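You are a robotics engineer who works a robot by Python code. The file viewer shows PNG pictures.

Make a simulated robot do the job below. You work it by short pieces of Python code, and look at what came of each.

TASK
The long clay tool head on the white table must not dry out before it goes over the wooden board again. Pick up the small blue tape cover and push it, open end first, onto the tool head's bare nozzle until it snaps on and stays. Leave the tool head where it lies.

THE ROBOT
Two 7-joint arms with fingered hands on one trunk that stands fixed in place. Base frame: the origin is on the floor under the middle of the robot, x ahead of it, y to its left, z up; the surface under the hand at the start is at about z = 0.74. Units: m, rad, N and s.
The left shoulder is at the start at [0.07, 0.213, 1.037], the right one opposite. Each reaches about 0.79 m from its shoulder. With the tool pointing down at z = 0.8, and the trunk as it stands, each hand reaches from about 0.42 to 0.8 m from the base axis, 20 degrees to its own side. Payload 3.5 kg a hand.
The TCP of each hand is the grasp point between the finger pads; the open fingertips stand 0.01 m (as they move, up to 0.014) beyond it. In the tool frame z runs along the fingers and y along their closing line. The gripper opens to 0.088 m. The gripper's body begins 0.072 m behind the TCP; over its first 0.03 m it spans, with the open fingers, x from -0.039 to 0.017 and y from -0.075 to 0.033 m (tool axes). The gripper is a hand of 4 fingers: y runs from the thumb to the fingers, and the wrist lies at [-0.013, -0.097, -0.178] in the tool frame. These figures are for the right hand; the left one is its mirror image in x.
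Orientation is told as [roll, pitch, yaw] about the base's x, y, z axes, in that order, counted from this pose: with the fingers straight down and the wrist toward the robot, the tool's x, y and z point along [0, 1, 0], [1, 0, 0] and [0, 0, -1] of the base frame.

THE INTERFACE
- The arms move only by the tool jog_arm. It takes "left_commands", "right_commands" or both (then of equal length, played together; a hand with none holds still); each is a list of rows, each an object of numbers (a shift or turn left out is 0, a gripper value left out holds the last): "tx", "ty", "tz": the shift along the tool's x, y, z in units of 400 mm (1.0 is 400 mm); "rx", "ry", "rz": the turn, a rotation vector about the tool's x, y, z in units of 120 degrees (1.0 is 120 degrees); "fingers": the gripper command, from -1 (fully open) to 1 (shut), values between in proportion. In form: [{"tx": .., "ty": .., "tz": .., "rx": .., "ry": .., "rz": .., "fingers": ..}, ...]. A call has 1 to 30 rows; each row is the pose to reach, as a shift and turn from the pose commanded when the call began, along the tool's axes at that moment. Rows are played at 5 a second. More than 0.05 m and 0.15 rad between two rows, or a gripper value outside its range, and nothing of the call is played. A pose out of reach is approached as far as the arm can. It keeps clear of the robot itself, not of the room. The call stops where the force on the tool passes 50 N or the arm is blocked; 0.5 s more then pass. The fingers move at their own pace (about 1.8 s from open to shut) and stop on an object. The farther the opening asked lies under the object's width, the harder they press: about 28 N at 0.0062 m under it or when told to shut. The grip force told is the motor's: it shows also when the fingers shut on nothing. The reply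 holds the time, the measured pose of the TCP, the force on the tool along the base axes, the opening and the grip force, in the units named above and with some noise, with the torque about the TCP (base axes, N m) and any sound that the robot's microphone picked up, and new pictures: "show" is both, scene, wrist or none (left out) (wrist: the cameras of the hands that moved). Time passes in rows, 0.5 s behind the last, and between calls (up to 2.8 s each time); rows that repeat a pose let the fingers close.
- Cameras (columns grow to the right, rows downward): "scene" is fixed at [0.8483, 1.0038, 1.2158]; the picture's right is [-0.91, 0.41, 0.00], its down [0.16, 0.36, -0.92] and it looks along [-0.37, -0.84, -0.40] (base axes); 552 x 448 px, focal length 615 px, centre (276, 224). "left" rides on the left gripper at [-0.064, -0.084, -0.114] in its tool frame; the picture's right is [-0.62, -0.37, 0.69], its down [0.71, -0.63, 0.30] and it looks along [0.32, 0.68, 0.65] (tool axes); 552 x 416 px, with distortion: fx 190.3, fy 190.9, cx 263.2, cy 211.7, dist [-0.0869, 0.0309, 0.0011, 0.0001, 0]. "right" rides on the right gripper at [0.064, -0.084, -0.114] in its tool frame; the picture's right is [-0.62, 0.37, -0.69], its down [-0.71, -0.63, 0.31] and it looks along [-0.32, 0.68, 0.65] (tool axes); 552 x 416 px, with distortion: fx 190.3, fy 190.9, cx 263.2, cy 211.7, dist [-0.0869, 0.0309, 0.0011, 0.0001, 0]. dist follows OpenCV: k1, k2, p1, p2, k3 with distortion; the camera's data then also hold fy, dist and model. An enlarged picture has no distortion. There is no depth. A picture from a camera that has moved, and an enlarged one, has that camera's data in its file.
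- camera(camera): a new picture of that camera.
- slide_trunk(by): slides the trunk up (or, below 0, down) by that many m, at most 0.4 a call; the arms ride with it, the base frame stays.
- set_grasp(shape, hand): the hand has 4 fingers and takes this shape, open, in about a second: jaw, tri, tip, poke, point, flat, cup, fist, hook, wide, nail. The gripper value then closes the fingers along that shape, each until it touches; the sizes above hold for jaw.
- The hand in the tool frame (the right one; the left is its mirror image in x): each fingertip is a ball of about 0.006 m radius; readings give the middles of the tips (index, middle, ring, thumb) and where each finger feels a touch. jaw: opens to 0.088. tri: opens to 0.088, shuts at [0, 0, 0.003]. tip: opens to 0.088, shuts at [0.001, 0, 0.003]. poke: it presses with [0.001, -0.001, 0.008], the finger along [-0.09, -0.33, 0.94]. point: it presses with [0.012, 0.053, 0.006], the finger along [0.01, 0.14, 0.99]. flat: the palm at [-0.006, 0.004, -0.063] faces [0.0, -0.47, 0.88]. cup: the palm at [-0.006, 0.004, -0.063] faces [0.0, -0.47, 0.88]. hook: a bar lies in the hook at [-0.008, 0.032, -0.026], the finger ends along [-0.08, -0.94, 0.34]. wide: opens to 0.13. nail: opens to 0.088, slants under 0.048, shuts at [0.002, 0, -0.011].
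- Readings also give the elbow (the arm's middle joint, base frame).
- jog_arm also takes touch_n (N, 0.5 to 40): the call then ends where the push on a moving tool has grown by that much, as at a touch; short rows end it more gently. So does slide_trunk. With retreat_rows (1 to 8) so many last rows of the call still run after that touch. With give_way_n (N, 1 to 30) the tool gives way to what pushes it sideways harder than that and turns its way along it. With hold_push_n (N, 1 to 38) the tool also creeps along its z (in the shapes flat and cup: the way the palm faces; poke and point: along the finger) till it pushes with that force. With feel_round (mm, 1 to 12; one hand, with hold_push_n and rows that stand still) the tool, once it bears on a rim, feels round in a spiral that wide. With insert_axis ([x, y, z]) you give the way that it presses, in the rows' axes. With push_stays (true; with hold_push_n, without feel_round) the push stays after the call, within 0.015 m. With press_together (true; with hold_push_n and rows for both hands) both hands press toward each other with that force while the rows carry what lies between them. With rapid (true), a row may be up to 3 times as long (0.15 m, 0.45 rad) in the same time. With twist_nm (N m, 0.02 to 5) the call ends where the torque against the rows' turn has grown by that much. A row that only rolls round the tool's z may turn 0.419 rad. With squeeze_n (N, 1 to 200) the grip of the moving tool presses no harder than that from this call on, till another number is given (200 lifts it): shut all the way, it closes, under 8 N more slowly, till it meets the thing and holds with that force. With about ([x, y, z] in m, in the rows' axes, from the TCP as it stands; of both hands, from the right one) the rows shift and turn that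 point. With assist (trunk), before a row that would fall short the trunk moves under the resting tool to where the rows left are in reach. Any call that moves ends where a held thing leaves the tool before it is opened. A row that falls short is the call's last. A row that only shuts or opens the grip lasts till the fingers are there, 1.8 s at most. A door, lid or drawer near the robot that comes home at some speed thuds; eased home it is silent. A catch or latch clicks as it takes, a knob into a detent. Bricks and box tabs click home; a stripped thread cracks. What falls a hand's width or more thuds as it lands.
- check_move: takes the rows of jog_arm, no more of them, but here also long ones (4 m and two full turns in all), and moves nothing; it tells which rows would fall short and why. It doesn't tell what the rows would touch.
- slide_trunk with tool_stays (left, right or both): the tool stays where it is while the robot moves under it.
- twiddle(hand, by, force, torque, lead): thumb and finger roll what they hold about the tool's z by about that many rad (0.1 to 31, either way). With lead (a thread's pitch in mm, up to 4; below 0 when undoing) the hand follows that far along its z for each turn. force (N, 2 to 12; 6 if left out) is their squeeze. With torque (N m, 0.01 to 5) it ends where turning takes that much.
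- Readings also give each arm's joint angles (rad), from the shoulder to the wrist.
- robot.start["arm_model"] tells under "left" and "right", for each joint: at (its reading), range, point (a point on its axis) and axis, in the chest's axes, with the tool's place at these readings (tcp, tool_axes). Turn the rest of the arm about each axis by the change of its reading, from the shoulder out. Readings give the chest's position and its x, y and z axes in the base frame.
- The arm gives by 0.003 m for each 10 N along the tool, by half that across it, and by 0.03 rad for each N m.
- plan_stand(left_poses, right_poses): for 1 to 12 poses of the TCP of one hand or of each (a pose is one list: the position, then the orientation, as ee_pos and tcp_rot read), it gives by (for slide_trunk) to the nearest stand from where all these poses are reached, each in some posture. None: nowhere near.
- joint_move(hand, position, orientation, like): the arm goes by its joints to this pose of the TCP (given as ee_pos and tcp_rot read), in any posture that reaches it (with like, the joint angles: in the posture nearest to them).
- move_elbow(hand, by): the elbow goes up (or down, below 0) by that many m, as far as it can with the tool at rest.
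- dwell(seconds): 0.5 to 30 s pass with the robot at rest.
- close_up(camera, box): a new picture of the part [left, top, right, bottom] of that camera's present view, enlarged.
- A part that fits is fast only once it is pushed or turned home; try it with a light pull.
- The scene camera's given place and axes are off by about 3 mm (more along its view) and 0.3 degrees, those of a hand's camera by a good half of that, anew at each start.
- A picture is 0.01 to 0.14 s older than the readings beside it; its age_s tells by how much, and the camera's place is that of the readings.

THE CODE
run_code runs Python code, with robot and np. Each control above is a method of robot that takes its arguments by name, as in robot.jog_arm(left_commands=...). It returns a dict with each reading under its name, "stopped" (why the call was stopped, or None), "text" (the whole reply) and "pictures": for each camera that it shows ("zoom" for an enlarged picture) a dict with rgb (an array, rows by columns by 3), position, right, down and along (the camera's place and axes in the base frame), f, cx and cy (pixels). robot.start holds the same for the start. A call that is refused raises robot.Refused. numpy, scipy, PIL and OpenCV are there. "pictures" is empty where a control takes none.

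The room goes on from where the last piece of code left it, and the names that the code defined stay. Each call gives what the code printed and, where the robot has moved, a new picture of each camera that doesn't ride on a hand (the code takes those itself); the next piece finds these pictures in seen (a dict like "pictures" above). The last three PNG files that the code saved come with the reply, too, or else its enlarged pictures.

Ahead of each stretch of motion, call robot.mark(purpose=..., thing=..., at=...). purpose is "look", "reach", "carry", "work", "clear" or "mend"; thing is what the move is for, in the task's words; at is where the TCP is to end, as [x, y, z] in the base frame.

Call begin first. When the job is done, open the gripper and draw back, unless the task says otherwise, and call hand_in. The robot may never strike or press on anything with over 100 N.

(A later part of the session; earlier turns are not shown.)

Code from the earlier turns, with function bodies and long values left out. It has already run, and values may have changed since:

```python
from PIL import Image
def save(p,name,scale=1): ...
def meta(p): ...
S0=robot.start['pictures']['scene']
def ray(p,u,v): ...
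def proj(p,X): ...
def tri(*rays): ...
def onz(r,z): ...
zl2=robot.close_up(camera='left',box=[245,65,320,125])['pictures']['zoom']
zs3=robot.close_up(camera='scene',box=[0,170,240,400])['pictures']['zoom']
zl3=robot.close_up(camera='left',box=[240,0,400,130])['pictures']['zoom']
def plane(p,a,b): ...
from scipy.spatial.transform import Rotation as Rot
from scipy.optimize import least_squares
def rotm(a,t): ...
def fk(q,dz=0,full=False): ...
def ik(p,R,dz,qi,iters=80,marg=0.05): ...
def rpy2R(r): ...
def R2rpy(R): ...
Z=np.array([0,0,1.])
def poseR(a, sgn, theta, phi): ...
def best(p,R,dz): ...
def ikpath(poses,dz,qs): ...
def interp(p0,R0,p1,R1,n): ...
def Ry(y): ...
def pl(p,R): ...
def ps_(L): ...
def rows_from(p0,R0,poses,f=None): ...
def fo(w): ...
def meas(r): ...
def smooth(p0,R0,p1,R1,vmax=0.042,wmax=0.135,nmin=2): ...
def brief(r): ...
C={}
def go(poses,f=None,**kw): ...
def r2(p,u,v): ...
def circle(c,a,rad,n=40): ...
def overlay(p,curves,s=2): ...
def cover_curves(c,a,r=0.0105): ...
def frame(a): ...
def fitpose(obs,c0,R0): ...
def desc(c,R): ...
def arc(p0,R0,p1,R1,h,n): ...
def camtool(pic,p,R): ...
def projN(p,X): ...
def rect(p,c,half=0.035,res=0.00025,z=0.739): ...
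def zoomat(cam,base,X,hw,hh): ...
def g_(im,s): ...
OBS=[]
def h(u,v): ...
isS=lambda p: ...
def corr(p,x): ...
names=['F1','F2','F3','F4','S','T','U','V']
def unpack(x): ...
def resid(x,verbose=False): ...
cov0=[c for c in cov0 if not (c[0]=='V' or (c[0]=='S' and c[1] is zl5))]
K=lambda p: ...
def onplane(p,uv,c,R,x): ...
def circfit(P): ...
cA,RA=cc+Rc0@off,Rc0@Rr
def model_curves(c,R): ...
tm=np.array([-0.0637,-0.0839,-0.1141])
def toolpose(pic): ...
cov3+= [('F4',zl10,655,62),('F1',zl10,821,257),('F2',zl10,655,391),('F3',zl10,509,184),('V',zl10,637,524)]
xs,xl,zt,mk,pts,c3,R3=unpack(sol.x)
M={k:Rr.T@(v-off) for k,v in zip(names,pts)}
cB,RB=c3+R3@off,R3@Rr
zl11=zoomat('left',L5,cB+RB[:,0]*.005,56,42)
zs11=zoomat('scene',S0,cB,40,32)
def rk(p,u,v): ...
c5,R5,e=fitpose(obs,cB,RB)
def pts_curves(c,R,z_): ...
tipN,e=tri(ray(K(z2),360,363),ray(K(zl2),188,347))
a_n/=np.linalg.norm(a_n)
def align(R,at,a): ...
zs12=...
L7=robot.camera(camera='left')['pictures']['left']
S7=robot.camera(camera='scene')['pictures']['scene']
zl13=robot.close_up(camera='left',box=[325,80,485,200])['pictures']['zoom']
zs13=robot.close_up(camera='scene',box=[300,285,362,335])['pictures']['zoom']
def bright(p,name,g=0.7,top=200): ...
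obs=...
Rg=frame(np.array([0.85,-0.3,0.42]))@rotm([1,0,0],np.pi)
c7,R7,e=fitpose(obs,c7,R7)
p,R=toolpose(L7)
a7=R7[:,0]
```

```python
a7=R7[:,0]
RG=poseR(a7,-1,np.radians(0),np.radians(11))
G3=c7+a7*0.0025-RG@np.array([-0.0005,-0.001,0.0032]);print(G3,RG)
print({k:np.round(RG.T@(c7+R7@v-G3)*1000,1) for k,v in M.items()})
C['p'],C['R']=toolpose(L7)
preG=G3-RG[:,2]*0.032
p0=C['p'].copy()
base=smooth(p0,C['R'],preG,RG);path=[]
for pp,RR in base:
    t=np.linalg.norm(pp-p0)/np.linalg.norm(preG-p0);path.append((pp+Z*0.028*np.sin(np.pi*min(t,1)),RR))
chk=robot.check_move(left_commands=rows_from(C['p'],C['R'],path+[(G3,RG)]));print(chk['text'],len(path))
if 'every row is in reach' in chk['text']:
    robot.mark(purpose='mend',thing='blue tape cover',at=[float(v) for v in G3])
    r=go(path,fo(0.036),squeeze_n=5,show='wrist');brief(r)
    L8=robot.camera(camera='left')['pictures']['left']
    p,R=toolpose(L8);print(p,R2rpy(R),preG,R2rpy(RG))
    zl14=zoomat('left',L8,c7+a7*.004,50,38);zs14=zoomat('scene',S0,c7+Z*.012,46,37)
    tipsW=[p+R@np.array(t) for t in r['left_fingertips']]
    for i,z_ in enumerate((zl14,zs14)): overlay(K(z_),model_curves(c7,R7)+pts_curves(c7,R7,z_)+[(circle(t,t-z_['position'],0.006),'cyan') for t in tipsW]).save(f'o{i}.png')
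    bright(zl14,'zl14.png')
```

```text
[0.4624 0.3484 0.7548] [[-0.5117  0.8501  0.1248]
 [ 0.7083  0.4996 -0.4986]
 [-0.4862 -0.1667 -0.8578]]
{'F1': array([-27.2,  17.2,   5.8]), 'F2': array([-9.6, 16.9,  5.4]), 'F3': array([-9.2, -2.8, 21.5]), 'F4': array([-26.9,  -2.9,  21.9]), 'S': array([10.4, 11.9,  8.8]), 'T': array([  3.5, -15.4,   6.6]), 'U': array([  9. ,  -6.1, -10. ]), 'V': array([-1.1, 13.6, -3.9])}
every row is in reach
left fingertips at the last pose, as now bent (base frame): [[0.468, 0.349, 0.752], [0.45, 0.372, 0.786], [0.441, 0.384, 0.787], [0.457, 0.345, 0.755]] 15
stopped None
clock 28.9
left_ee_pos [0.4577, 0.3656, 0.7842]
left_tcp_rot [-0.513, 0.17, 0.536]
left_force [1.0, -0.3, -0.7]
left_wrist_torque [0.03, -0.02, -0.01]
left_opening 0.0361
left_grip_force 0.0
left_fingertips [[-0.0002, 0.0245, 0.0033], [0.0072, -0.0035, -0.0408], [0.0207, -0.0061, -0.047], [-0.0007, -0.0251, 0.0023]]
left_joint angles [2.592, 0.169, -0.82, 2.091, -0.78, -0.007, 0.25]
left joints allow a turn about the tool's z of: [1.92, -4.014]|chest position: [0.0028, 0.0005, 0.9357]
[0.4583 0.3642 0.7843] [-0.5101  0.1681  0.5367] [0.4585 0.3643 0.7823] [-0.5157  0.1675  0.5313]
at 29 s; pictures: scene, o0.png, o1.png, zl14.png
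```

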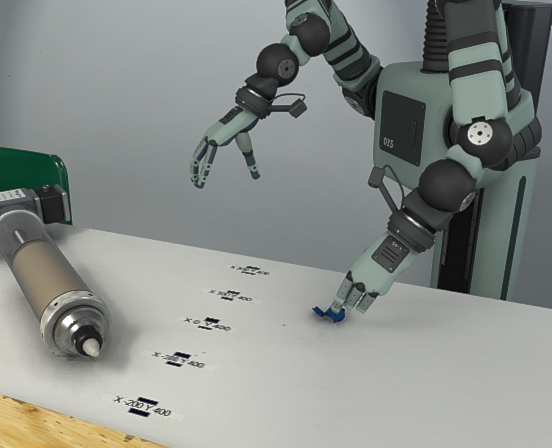

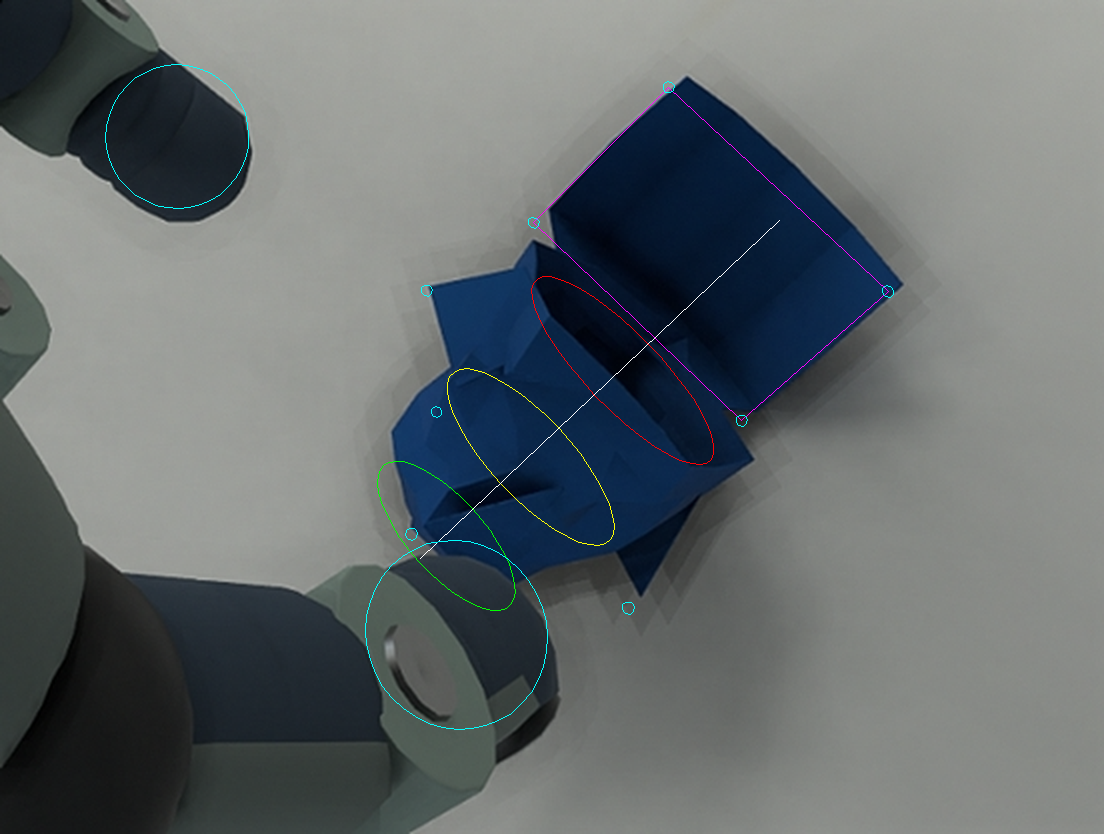

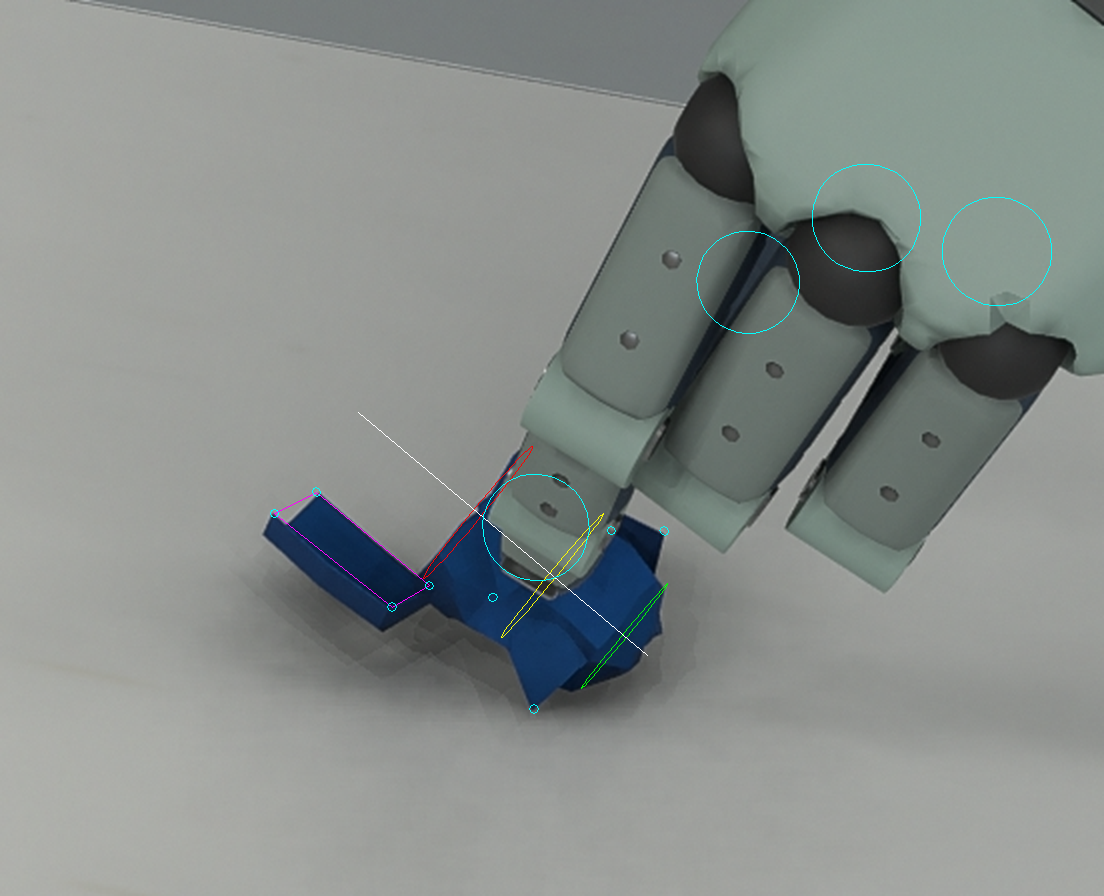

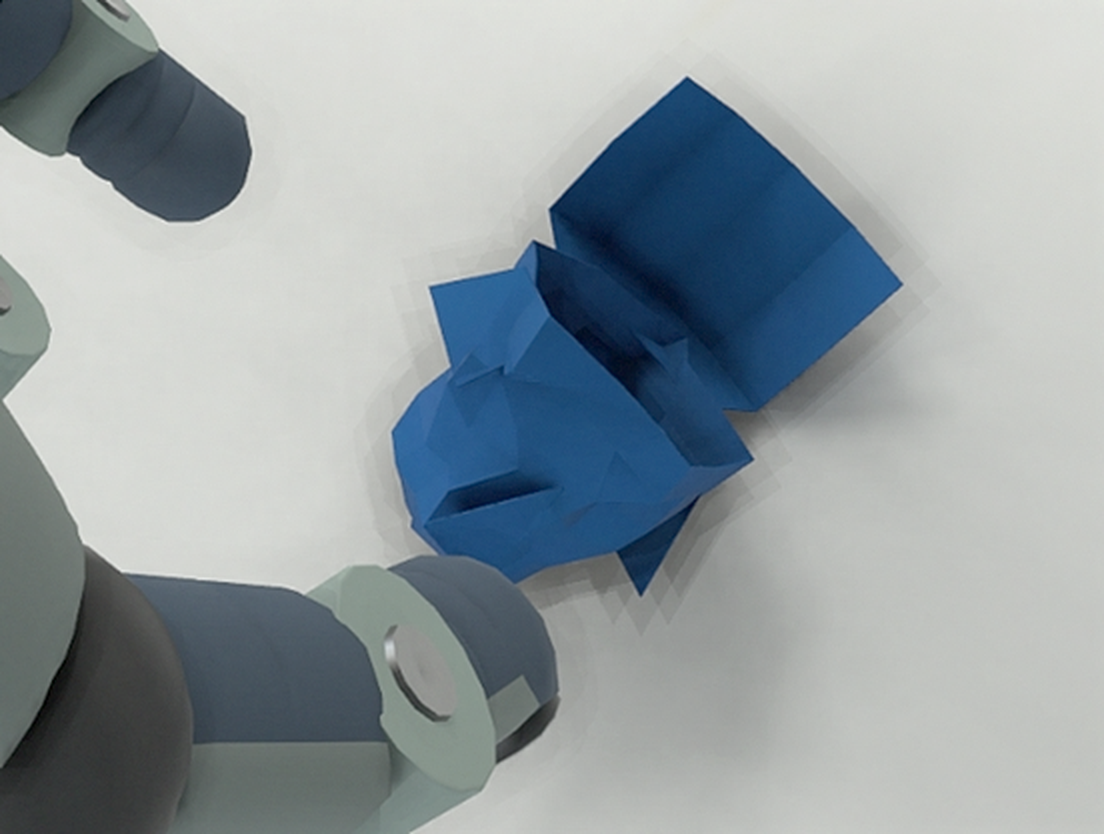

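```python
POSES={'A':(cA,RA),'B':(cB,RB),'C':(c7,R7),'H':(c5,R5)}
COV=[('A',)+c for c in cov0]+[('B',)+c for c in cov3 if c[0]!='V']
COV+=[('H','F1',zl11,689,221),('H','F4',zl11,627,71),('H','S',zl11,352,514),('H','S',zs11,603,323),('H','T',zs11,447,572),('H','U',zs11,622,599),('H','F2',zl11,530,392)]
COV+=[('C','F4',zl13,306,93),('C','F1',zl13,68,482),('C','T',zl13,957,182),('C','U',zl13,765,647),('C','V',zl13,381,738),('C','F1',zs13,226,403),('C','F4',zs13,296,374),('C','F2',zs13,403,542),('C','S',zs13,612,693),('C','U',zs13,807,434),('C','V',zs13,569,529)]
COV+=[('C','F1',zl14,687,76),('C','F4',zl14,903,284),('C','F2',zl14,549,209),('C','F3',zl14,756,411),('C','T',zl14,641,597),('C','U',zl14,424,525),('C','V',zl14,429,287)]
PTS={'tip':tipN.copy()};POBS=[('tip',zs12,*[485,381]),('tip',zl2,188*2+.5,347*2+.5)]
def BA(verbose=False):
    global xs,xl,zt,M,POSES,PTS
    pk=list(POSES);qk=list(PTS);M0=np.array([M[k] for k in names])
    def un(x):
        i=47;P={}
        for k in pk: P[k]=(POSES[k][0]+x[i:i+3],Rot.from_rotvec(x[i+3:i+6]).as_matrix()@POSES[k][1]);i+=6
        Q={}
        for k in qk: Q[k]=PTS[k]+x[i:i+3];i+=3
        return x[:6],x[6:12],x[12],x[13:23].reshape(5,2),M0+x[23:47].reshape(8,3),P,Q
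    def rs(x,vb=False):
        a,b,z_,mk_,pp,P,Q=un(x);o=[];cache={}
        def add(p,X,uv,sig,tag):
            if id(p) not in cache: cache[id(p)]=corr(p,a if isS(p) else b)
            q=cache[id(p)];e=(proj(q,X)-uv)/p['f']*((X-q['position'])@q['along']);o.extend(e/sig)
            if vb and np.abs(e).max()>0.0005: print(tag,'S' if isS(p) else 'L',np.round(e*1000,2))
        for kind,p,nm,uv in OBS: add(p,np.r_[mk_[int(nm[1:])+2],z_],uv,0.0003,nm)
        for k,nm,p,u,v in COV: add(p,P[k][0]+P[k][1]@pp[names.index(nm)],h(u,v),0.0003,k+nm)
        for k,p,u,v in POBS: add(p,Q[k],h(u,v),0.0003,k)
        o.extend(a[:3]/np.array([.002,.002,.004]));o.extend(a[3:]/0.004);o.extend(b[:3]/0.0013);o.extend(b[3:]/0.0025)
        d_=pp[:4]-M0[:4];o.extend(d_.mean(0)/1e-5);o.extend(np.cross(M0[:4]-M0[:4].mean(0),d_).sum(0)/1e-6)
        return np.array(o)
    x0=np.r_[xs,xl,zt,mk.ravel(),np.zeros(24+6*len(pk)+3*len(qk))]
    s=least_squares(rs,x0,loss='soft_l1',x_scale=0.001,max_nfev=40);rs(s.x,verbose)
    xs,xl,zt,_,pp,POSES,PTS=un(s.x);M=dict(zip(names,pp));print('rms',np.sqrt(np.mean(s.fun**2)),'scene',xs,'left',xl,'table',round(zt,4))
BA(True);c7,R7=POSES['C'];desc(c7,R7);print(PTS,M)
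print('in tool',R.T@(c7-p),R.T@R7[:,0])
for i,z_ in enumerate((zl14,zs14)): overlay(K(z_),model_curves(c7,R7)+pts_curves(c7,R7,z_)+[(circle(t,t-z_['position'],0.006),'cyan') for t in tipsW]).save(f'o{i}.png')
```

```text
m1 L [0.63 0.05]
BF1 L [-0.26 -0.8 ]
BF2 L [-0.23 -0.5 ]
BF3 L [-0.16 -0.53]
BF4 L [-0.3  -0.57]
BF2 L [0.54 0.58]
BF3 L [0.53 0.52]
rms 0.708025078791348 scene [ 0.0004  0.0002  0.0035  0.0038 -0.0018 -0.0055] left [-0.0016 -0.0001  0.0008  0.0027  0.0014  0.0041] table 0.7409
centre [0.4618 0.3472 0.7518] heading -54.9 pitch up 28.9 roll -151.0
{'tip': array([0.7939, 0.3599, 0.7835])} {'F1': array([ 0.0292, -0.0123,  0.0137]), 'F2': array([ 0.0116, -0.0124,  0.013 ]), 'F3': array([0.0113, 0.0131, 0.013 ]), 'F4': array([0.0288, 0.0133, 0.0131]), 'S': array([-0.0084, -0.0064,  0.0124]), 'T': array([-0.0014,  0.0133, -0.0063]), 'U': array([-0.0071, -0.0044, -0.0135]), 'V': array([ 0.0019, -0.016 ,  0.0029])}
in tool [ 0.0018 -0.0001  0.0368] [-0.9999 -0.0155  0.0004]
at 29 s; pictures: o0.png, o1.png
```

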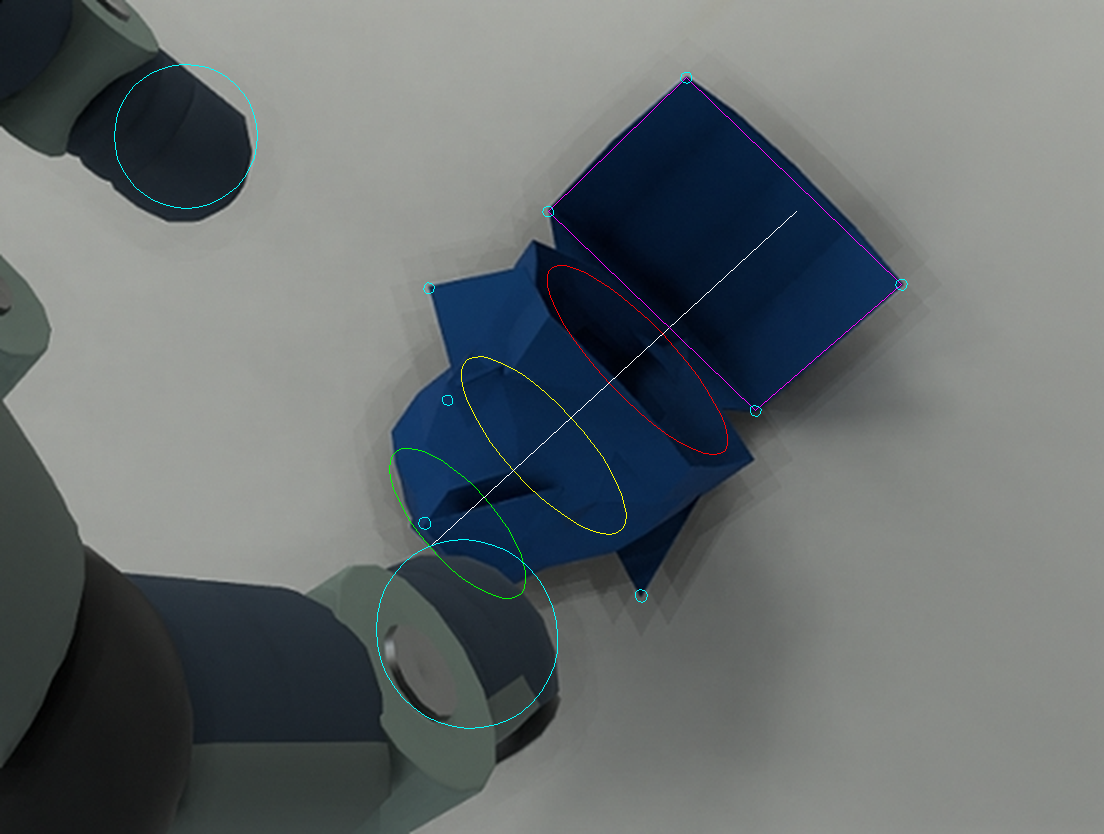

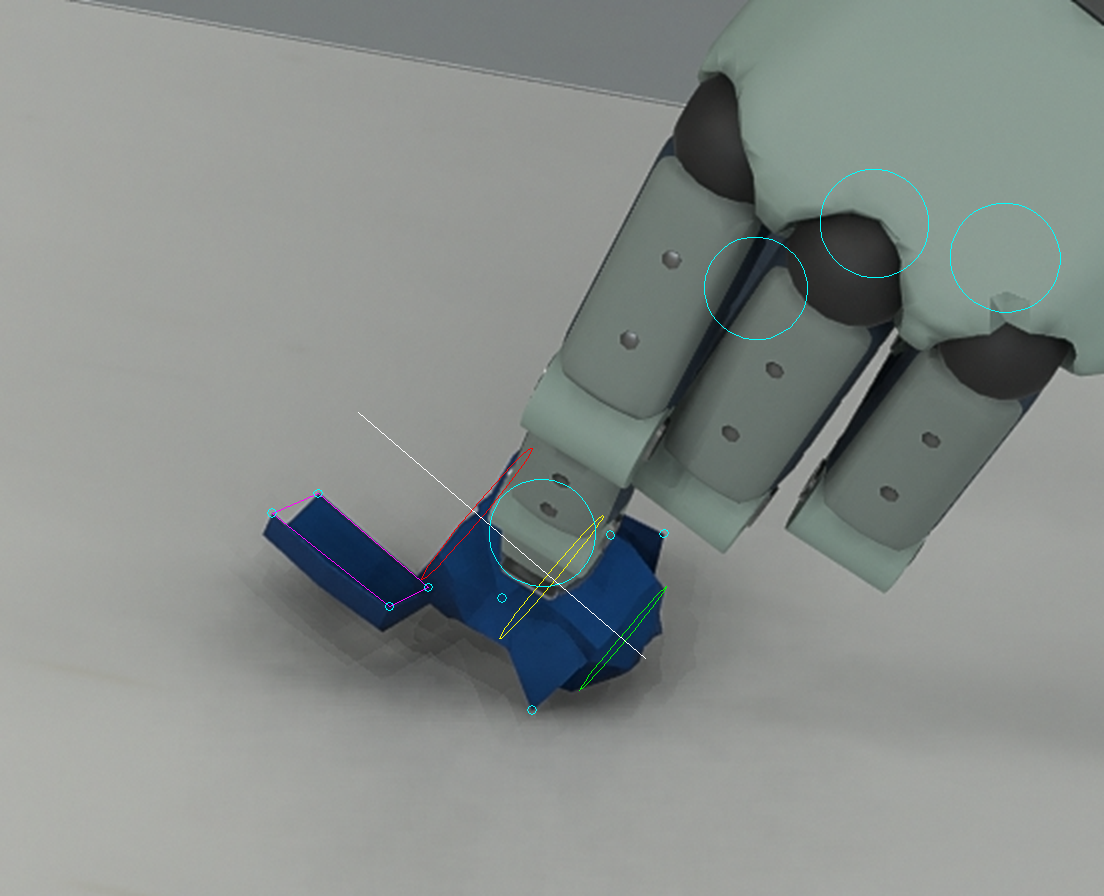

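```python
p1=C['p']+C['R']@np.array([-0.0011,0.0007,0.0333])
path=smooth(C['p'],C['R'],p1,C['R'],vmax=0.011);n=len(path)
r=go(path+[path[-1]],[fo(0.032)]*n+[1.0],squeeze_n=5,show='wrist');brief(r)
L9=robot.camera(camera='left')['pictures']['left']
p,R=toolpose(L9);print(p,R2rpy(R))
zl15=zoomat('left',L9,c7+a7*.007,56,42);zs15=zoomat('scene',S0,c7+Z*.005,36,29)
tipsW=[p+R@np.array(t) for t in r['left_fingertips']]
for i,z_ in enumerate((zl15,zs15)): overlay(K(z_),model_curves(c7,R7)+pts_curves(c7,R7,z_)+[(circle(t,t-z_['position'],0.006),'cyan') for t in tipsW]).save(f'o{i}.png')
bright(zl15,'zl15.png')
```

```text
stopped None
clock 31.8
left_ee_pos [0.4623, 0.3487, 0.7556]
left_tcp_rot [-0.513, 0.171, 0.538]
left_force [0.0, 0.3, 0.7]
left_wrist_torque [0.04, -0.04, -0.01]
left_opening 0.0154
left_grip_force 4.5
left_fingertips [[0.0, 0.0134, 0.0028], [0.0072, -0.0031, -0.0442], [0.0208, -0.006, -0.0494], [0.0001, -0.0158, 0.003]]
left_joint angles [2.522, 0.173, -0.754, 2.115, -0.757, 0.091, 0.248]
left_touch: [[0.0001, 0.0097, 0.003], -, -, [-0.0007, -0.0101, 0.0032]]|left joints allow a turn about the tool's z of: [2.094, -4.014]|chest position: [0.0028, 0.0004, 0.9357]
[0.4631 0.3487 0.7548] [-0.5128  0.1698  0.5384]
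at 32 s; pictures: scene, o0.png, o1.png, zl15.png
```

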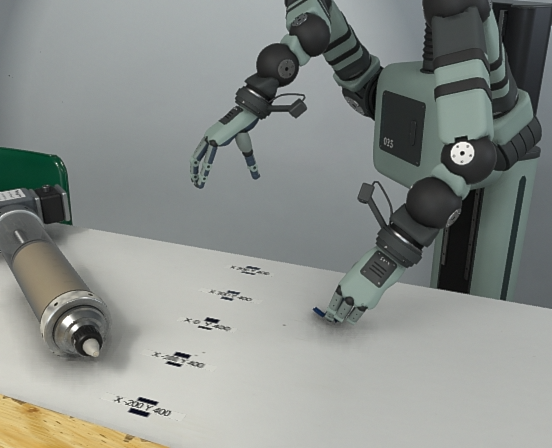

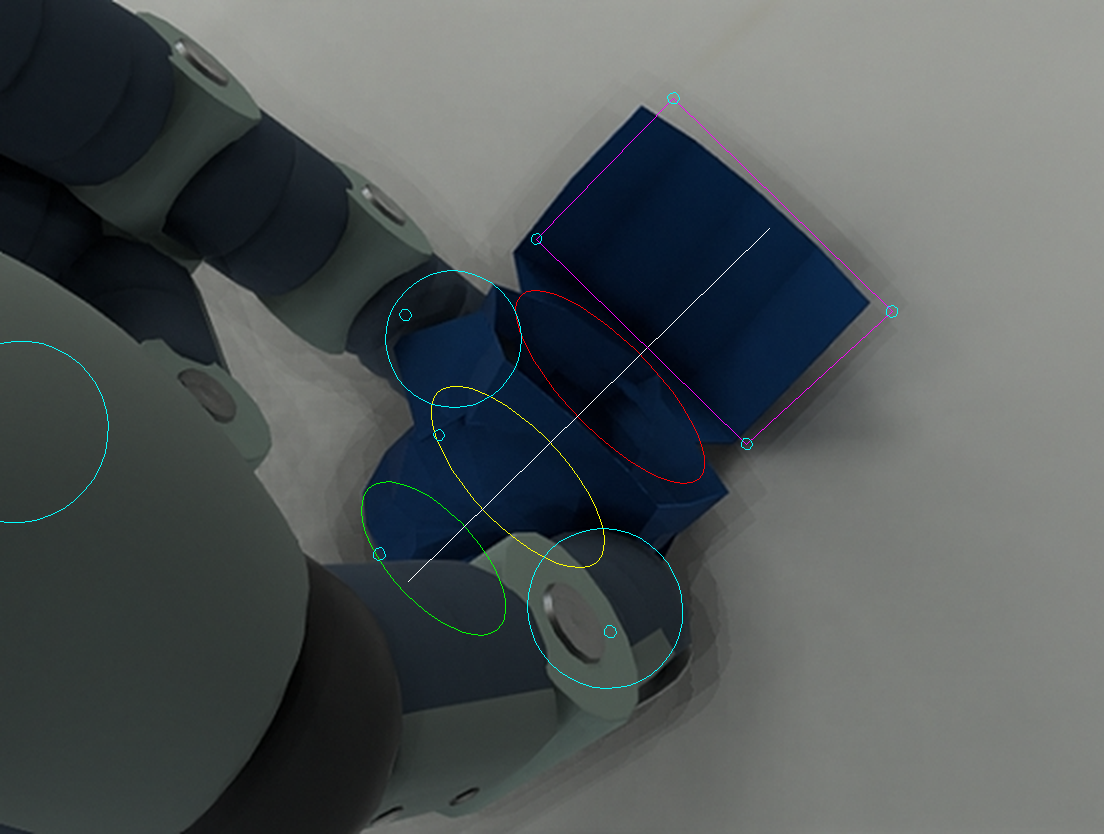

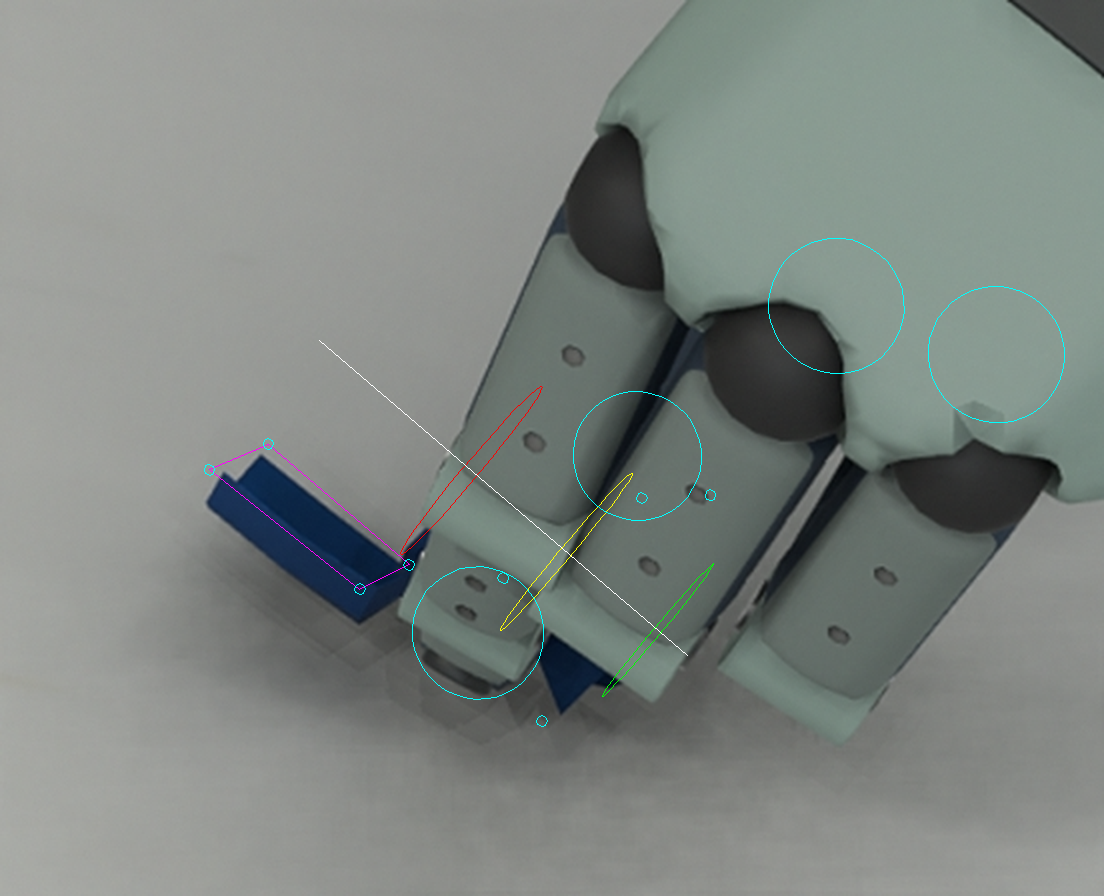

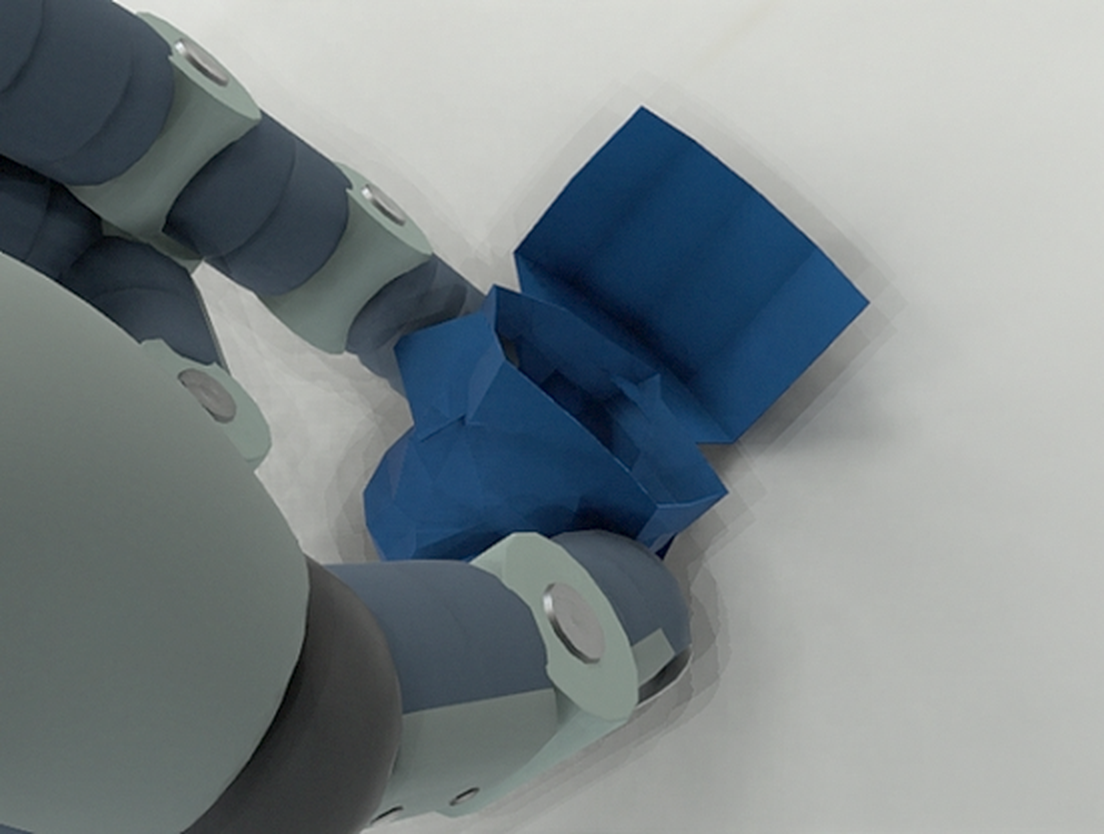

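```python
obs=[('F1',rk(zl15,642,106)),('F4',rk(zl15,870,302)),('F2',rk(zl15,514,252)),('F3',rk(zl15,733,442)),('V',rk(zl15,394,345)),('F1',rk(zs15,223,474)),('F4',rk(zs15,261,456)),('F2',rk(zs15,372,588)),('S',rk(zs15,561,714))]
c9,R9,e=fitpose(obs,c7,R7);print(e);desc(c9,R9)
ct=R.T@(c9-p);Rt=R.T@R9;print(ct,Rt)
tipN=PTS['tip']
pl_=[plane(K(zl3),(146,250),(263,48)),plane(K(zl3),(205,298),(333,92)),plane(K(zs3),(23,180),(79,292)),plane(K(zs3),(100,143),(171,236))]
print(np.linalg.svd(np.array([n for o,n in pl_]))[2][-1])
RP=align(poseR(a_n,-1,0,np.radians(-42)),Rt[:,0],a_n)
PP=tipN-a_n*0.040-RP@ct;print(PP,R2rpy(RP))
p0=C['p'].copy();R0_=C['R'].copy()
base=smooth(p0,R0_,PP,RP,vmax=0.028,wmax=0.10);n=len(base)
path=[(p0+Z*0.006,R0_)]
for i,(pp,RR) in enumerate(base):
    t=min(1,np.linalg.norm(pp-p0)/np.linalg.norm(PP-p0))
    path.append((pp+(Z*(0.012*(1-t)+0.012*max(0,np.sin(np.pi*t))**0.8)+np.array([0,0.018,0])*np.sin(np.pi*t**1.5)),RR))
chk=robot.check_move(left_commands=rows_from(C['p'],C['R'],path+[(PP+a_n*0.055,RP)]));print(chk['text'],n)
if 'every row is in reach' in chk['text'] and e.max()<0.0015:
    robot.mark(purpose='carry',thing='blue tape cover',at=[float(v) for v in PP])
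    r=go(path,show='wrist');brief(r)
    L10=robot.camera(camera='left')['pictures']['left'];save(L10,'L10.png',2)
    p,R=toolpose(L10);print(p,R2rpy(R))
    zl16=zoomat('left',L10,tipN-a_n*0.012,72,54);zs16=zoomat('scene',S0,tipN-a_n*0.02,50,40)
    bright(zl16,'zl16.png');bright(zs16,'zs16.png')
```

```text
[0.0005 0.0004 0.0002 0.0004 0.0006 0.0004 0.0003 0.0009 0.0004]
centre [0.4605 0.3472 0.7517] heading -51.5 pitch up 28.7 roll -148.1
[ 0.0018 -0.0024  0.0032] [[-0.9994 -0.0272  0.0212]
 [ 0.0343 -0.7173  0.6959]
 [-0.0037  0.6962  0.7178]]
[-0.156   0.9877 -0.0101]
[0.7876 0.3976 0.7874] [ 0.0346 -0.7324  0.1089]
every row is in reach
left fingertips at the last pose, as now bent (base frame): [[0.808, 0.347, 0.794], [0.764, 0.347, 0.818], [0.756, 0.36, 0.821], [0.786, 0.345, 0.774]] 14
stopped None
clock 35.3
left_ee_pos [0.7873, 0.3988, 0.7879]
left_tcp_rot [0.039, -0.731, 0.116]
left_force [0.0, -0.2, 0.1]
left_wrist_torque [-0.01, -0.01, -0.01]
left_opening 0.0154
left_grip_force 4.5
left_fingertips [[0.0, 0.0134, 0.0028], [0.0066, -0.0025, -0.0484], [0.0211, -0.0043, -0.0538], [0.0001, -0.0158, 0.003]]
left_joint angles [1.838, 0.14, -0.506, 0.88, -0.222, 0.456, 0.297]
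left_touch: [[0.0012, 0.0092, 0.0037], -, -, [-0.0016, -0.0111, 0.0034]]|left joints allow a turn about the tool's z of: [0.524, -1.047]|chest position: [0.0035, 0.0024, 0.9358]
[0.7886 0.3995 0.7884] [ 0.0383 -0.729   0.1171]
at 35 s; pictures: scene, L10.png, zl16.png, zs16.png
```

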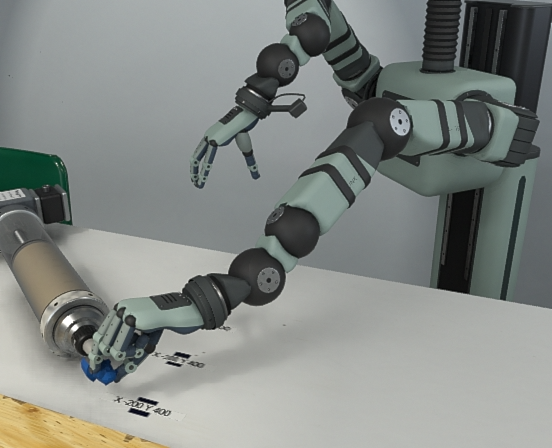

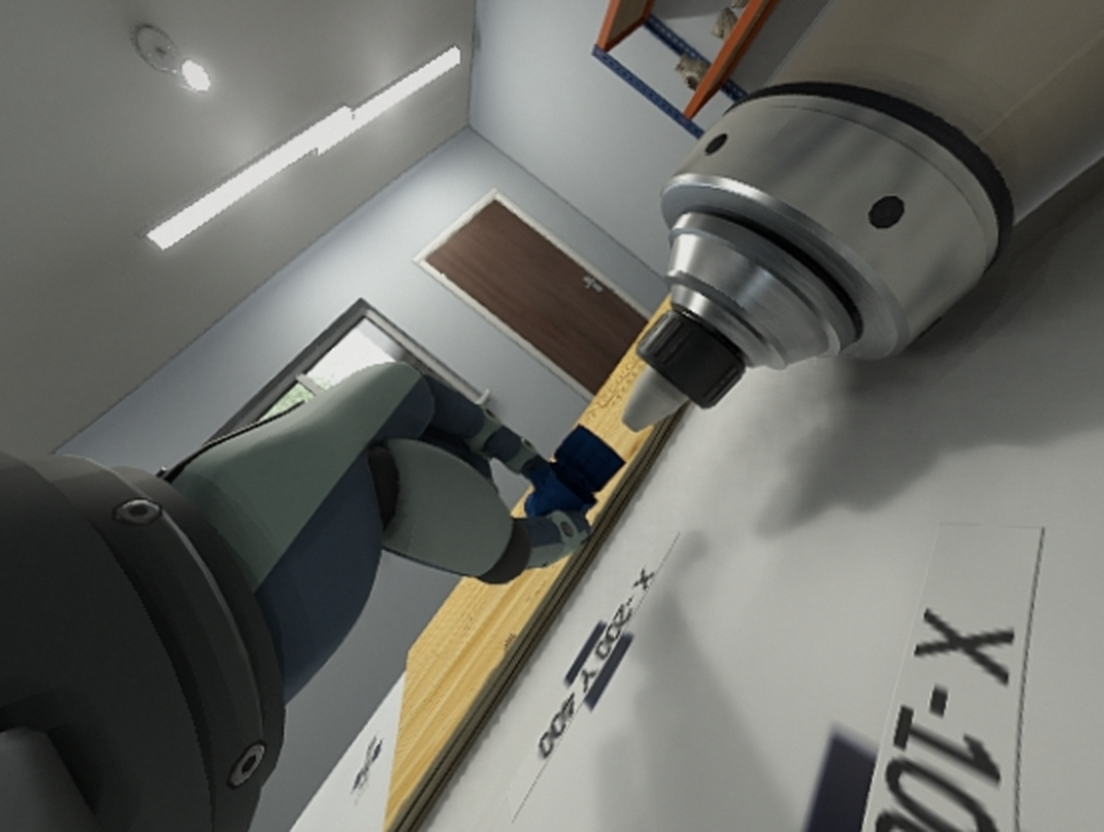

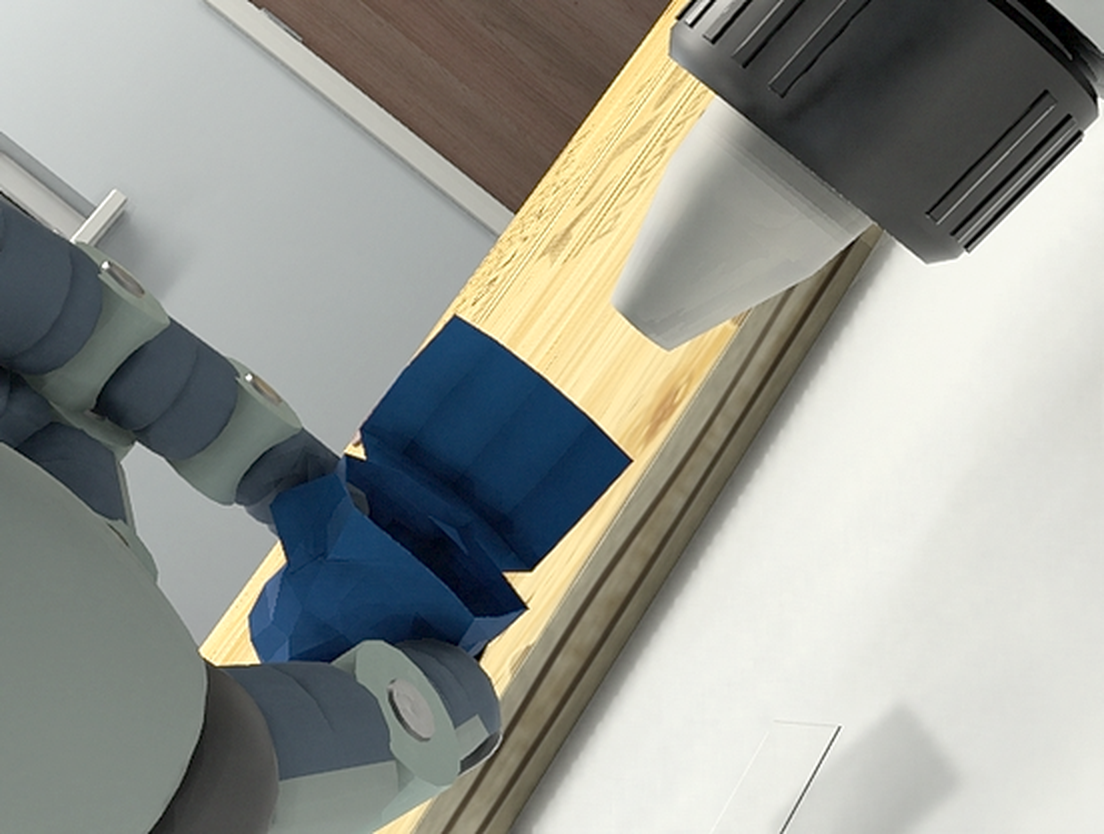

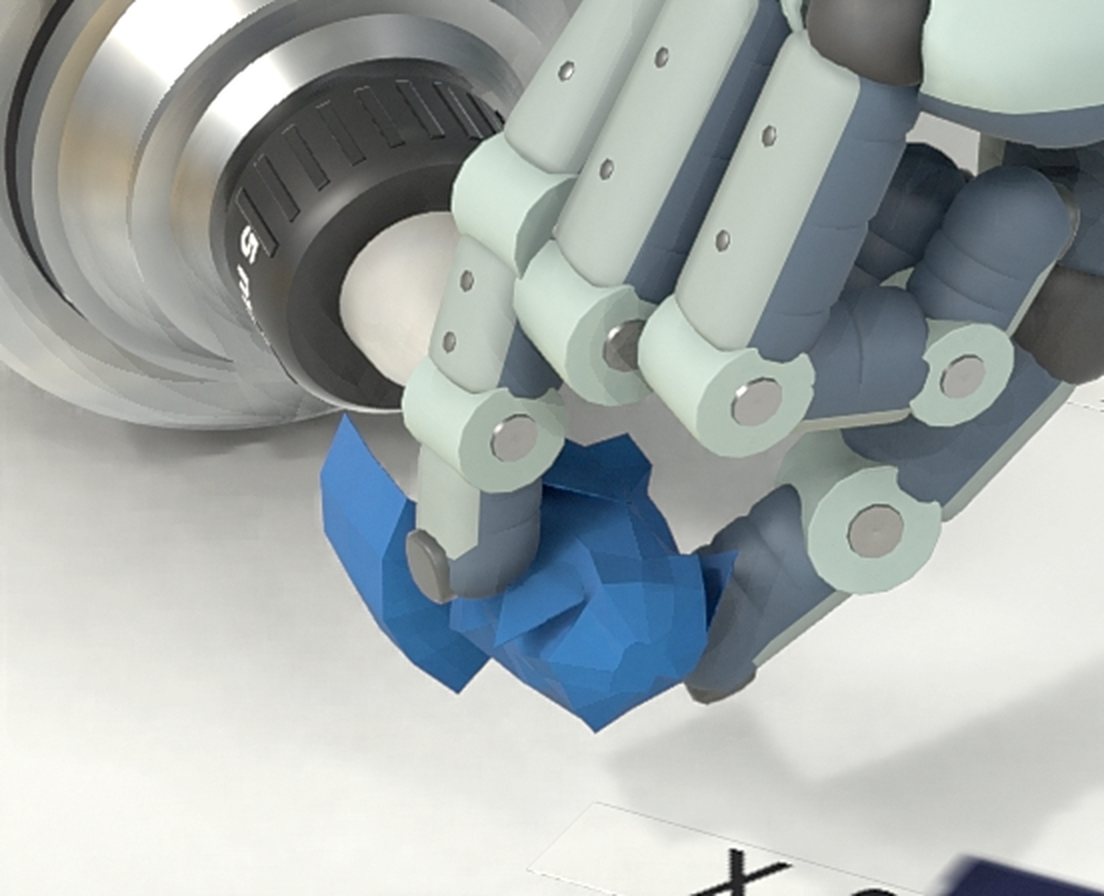

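```python
POSES['P']=(p+R@ct,R@Rt)
COV+=[('P','F1',zl16,456,315),('P','F4',zl16,634,461),('P','F3',zl16,533,571),('P','F2',zl16,358,432),('P','V',zl16,271,502),('P','F1',zs16,345,411),('P','F3',zs16,459,693),('P','S',zs16,495,646),('P','U',zs16,738,551)]
POBS+=[('tip',zl16,640,327)]
BA(True)
cP,RPc=POSES['P'];desc(cP,RPc);tipN=PTS['tip'];print(tipN)
print('in hand',R.T@(cP-p),R.T@RPc[:,0])
Fn=frame(a_n);print('cover centre in nozzle frame',Fn.T@(cP-tipN),'axis',Fn.T@RPc[:,0])
def noz_curves(t,a): return [(circle(t,a,0.0038),'red'),(circle(t+a*.016,a,0.0093),'red'),(circle(t+a*.022,a,0.0095),'red'),(circle(t+a*.024,a,0.0165),'orange'),(circle(t+a*.042,a,0.0165),'orange'),(circle(t+a*.07,a,0.0425),'orange'),([t-a*.06,t+a*.1],'cyan')]
for i,z_ in enumerate((zl16,zs16,L10)): overlay(K(z_),model_curves(cP,RPc)+pts_curves(cP,RPc,z_)+noz_curves(tipN,a_n)).save(f'o{i}.png')
```

```text
BF1 L [-0.23 -0.86]
BF2 L [-0.22 -0.53]
BF4 L [-0.3  -0.58]
BF4 L [0.45 0.58]
BF2 L [0.48 0.67]
BF3 L [0.54 0.64]
rms 0.692280231990111 scene [ 0.0006 -0.0004  0.0034  0.0034 -0.0016 -0.0042] left [-0.0017  0.      0.0006  0.0031  0.0013  0.0042] table 0.7412
centre [0.7895 0.4028 0.784 ] heading -79.1 pitch up 1.6 roll -94.4
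[0.7937 0.3598 0.784 ]
in hand [ 0.0029 -0.002   0.0042] [-0.9973  0.0723 -0.0106]
cover centre in nozzle frame [-0.0431  0.0025  0.0001] axis [0.999  0.0343 0.0276]
at 35 s; pictures: o0.png, o1.png, o2.png
```

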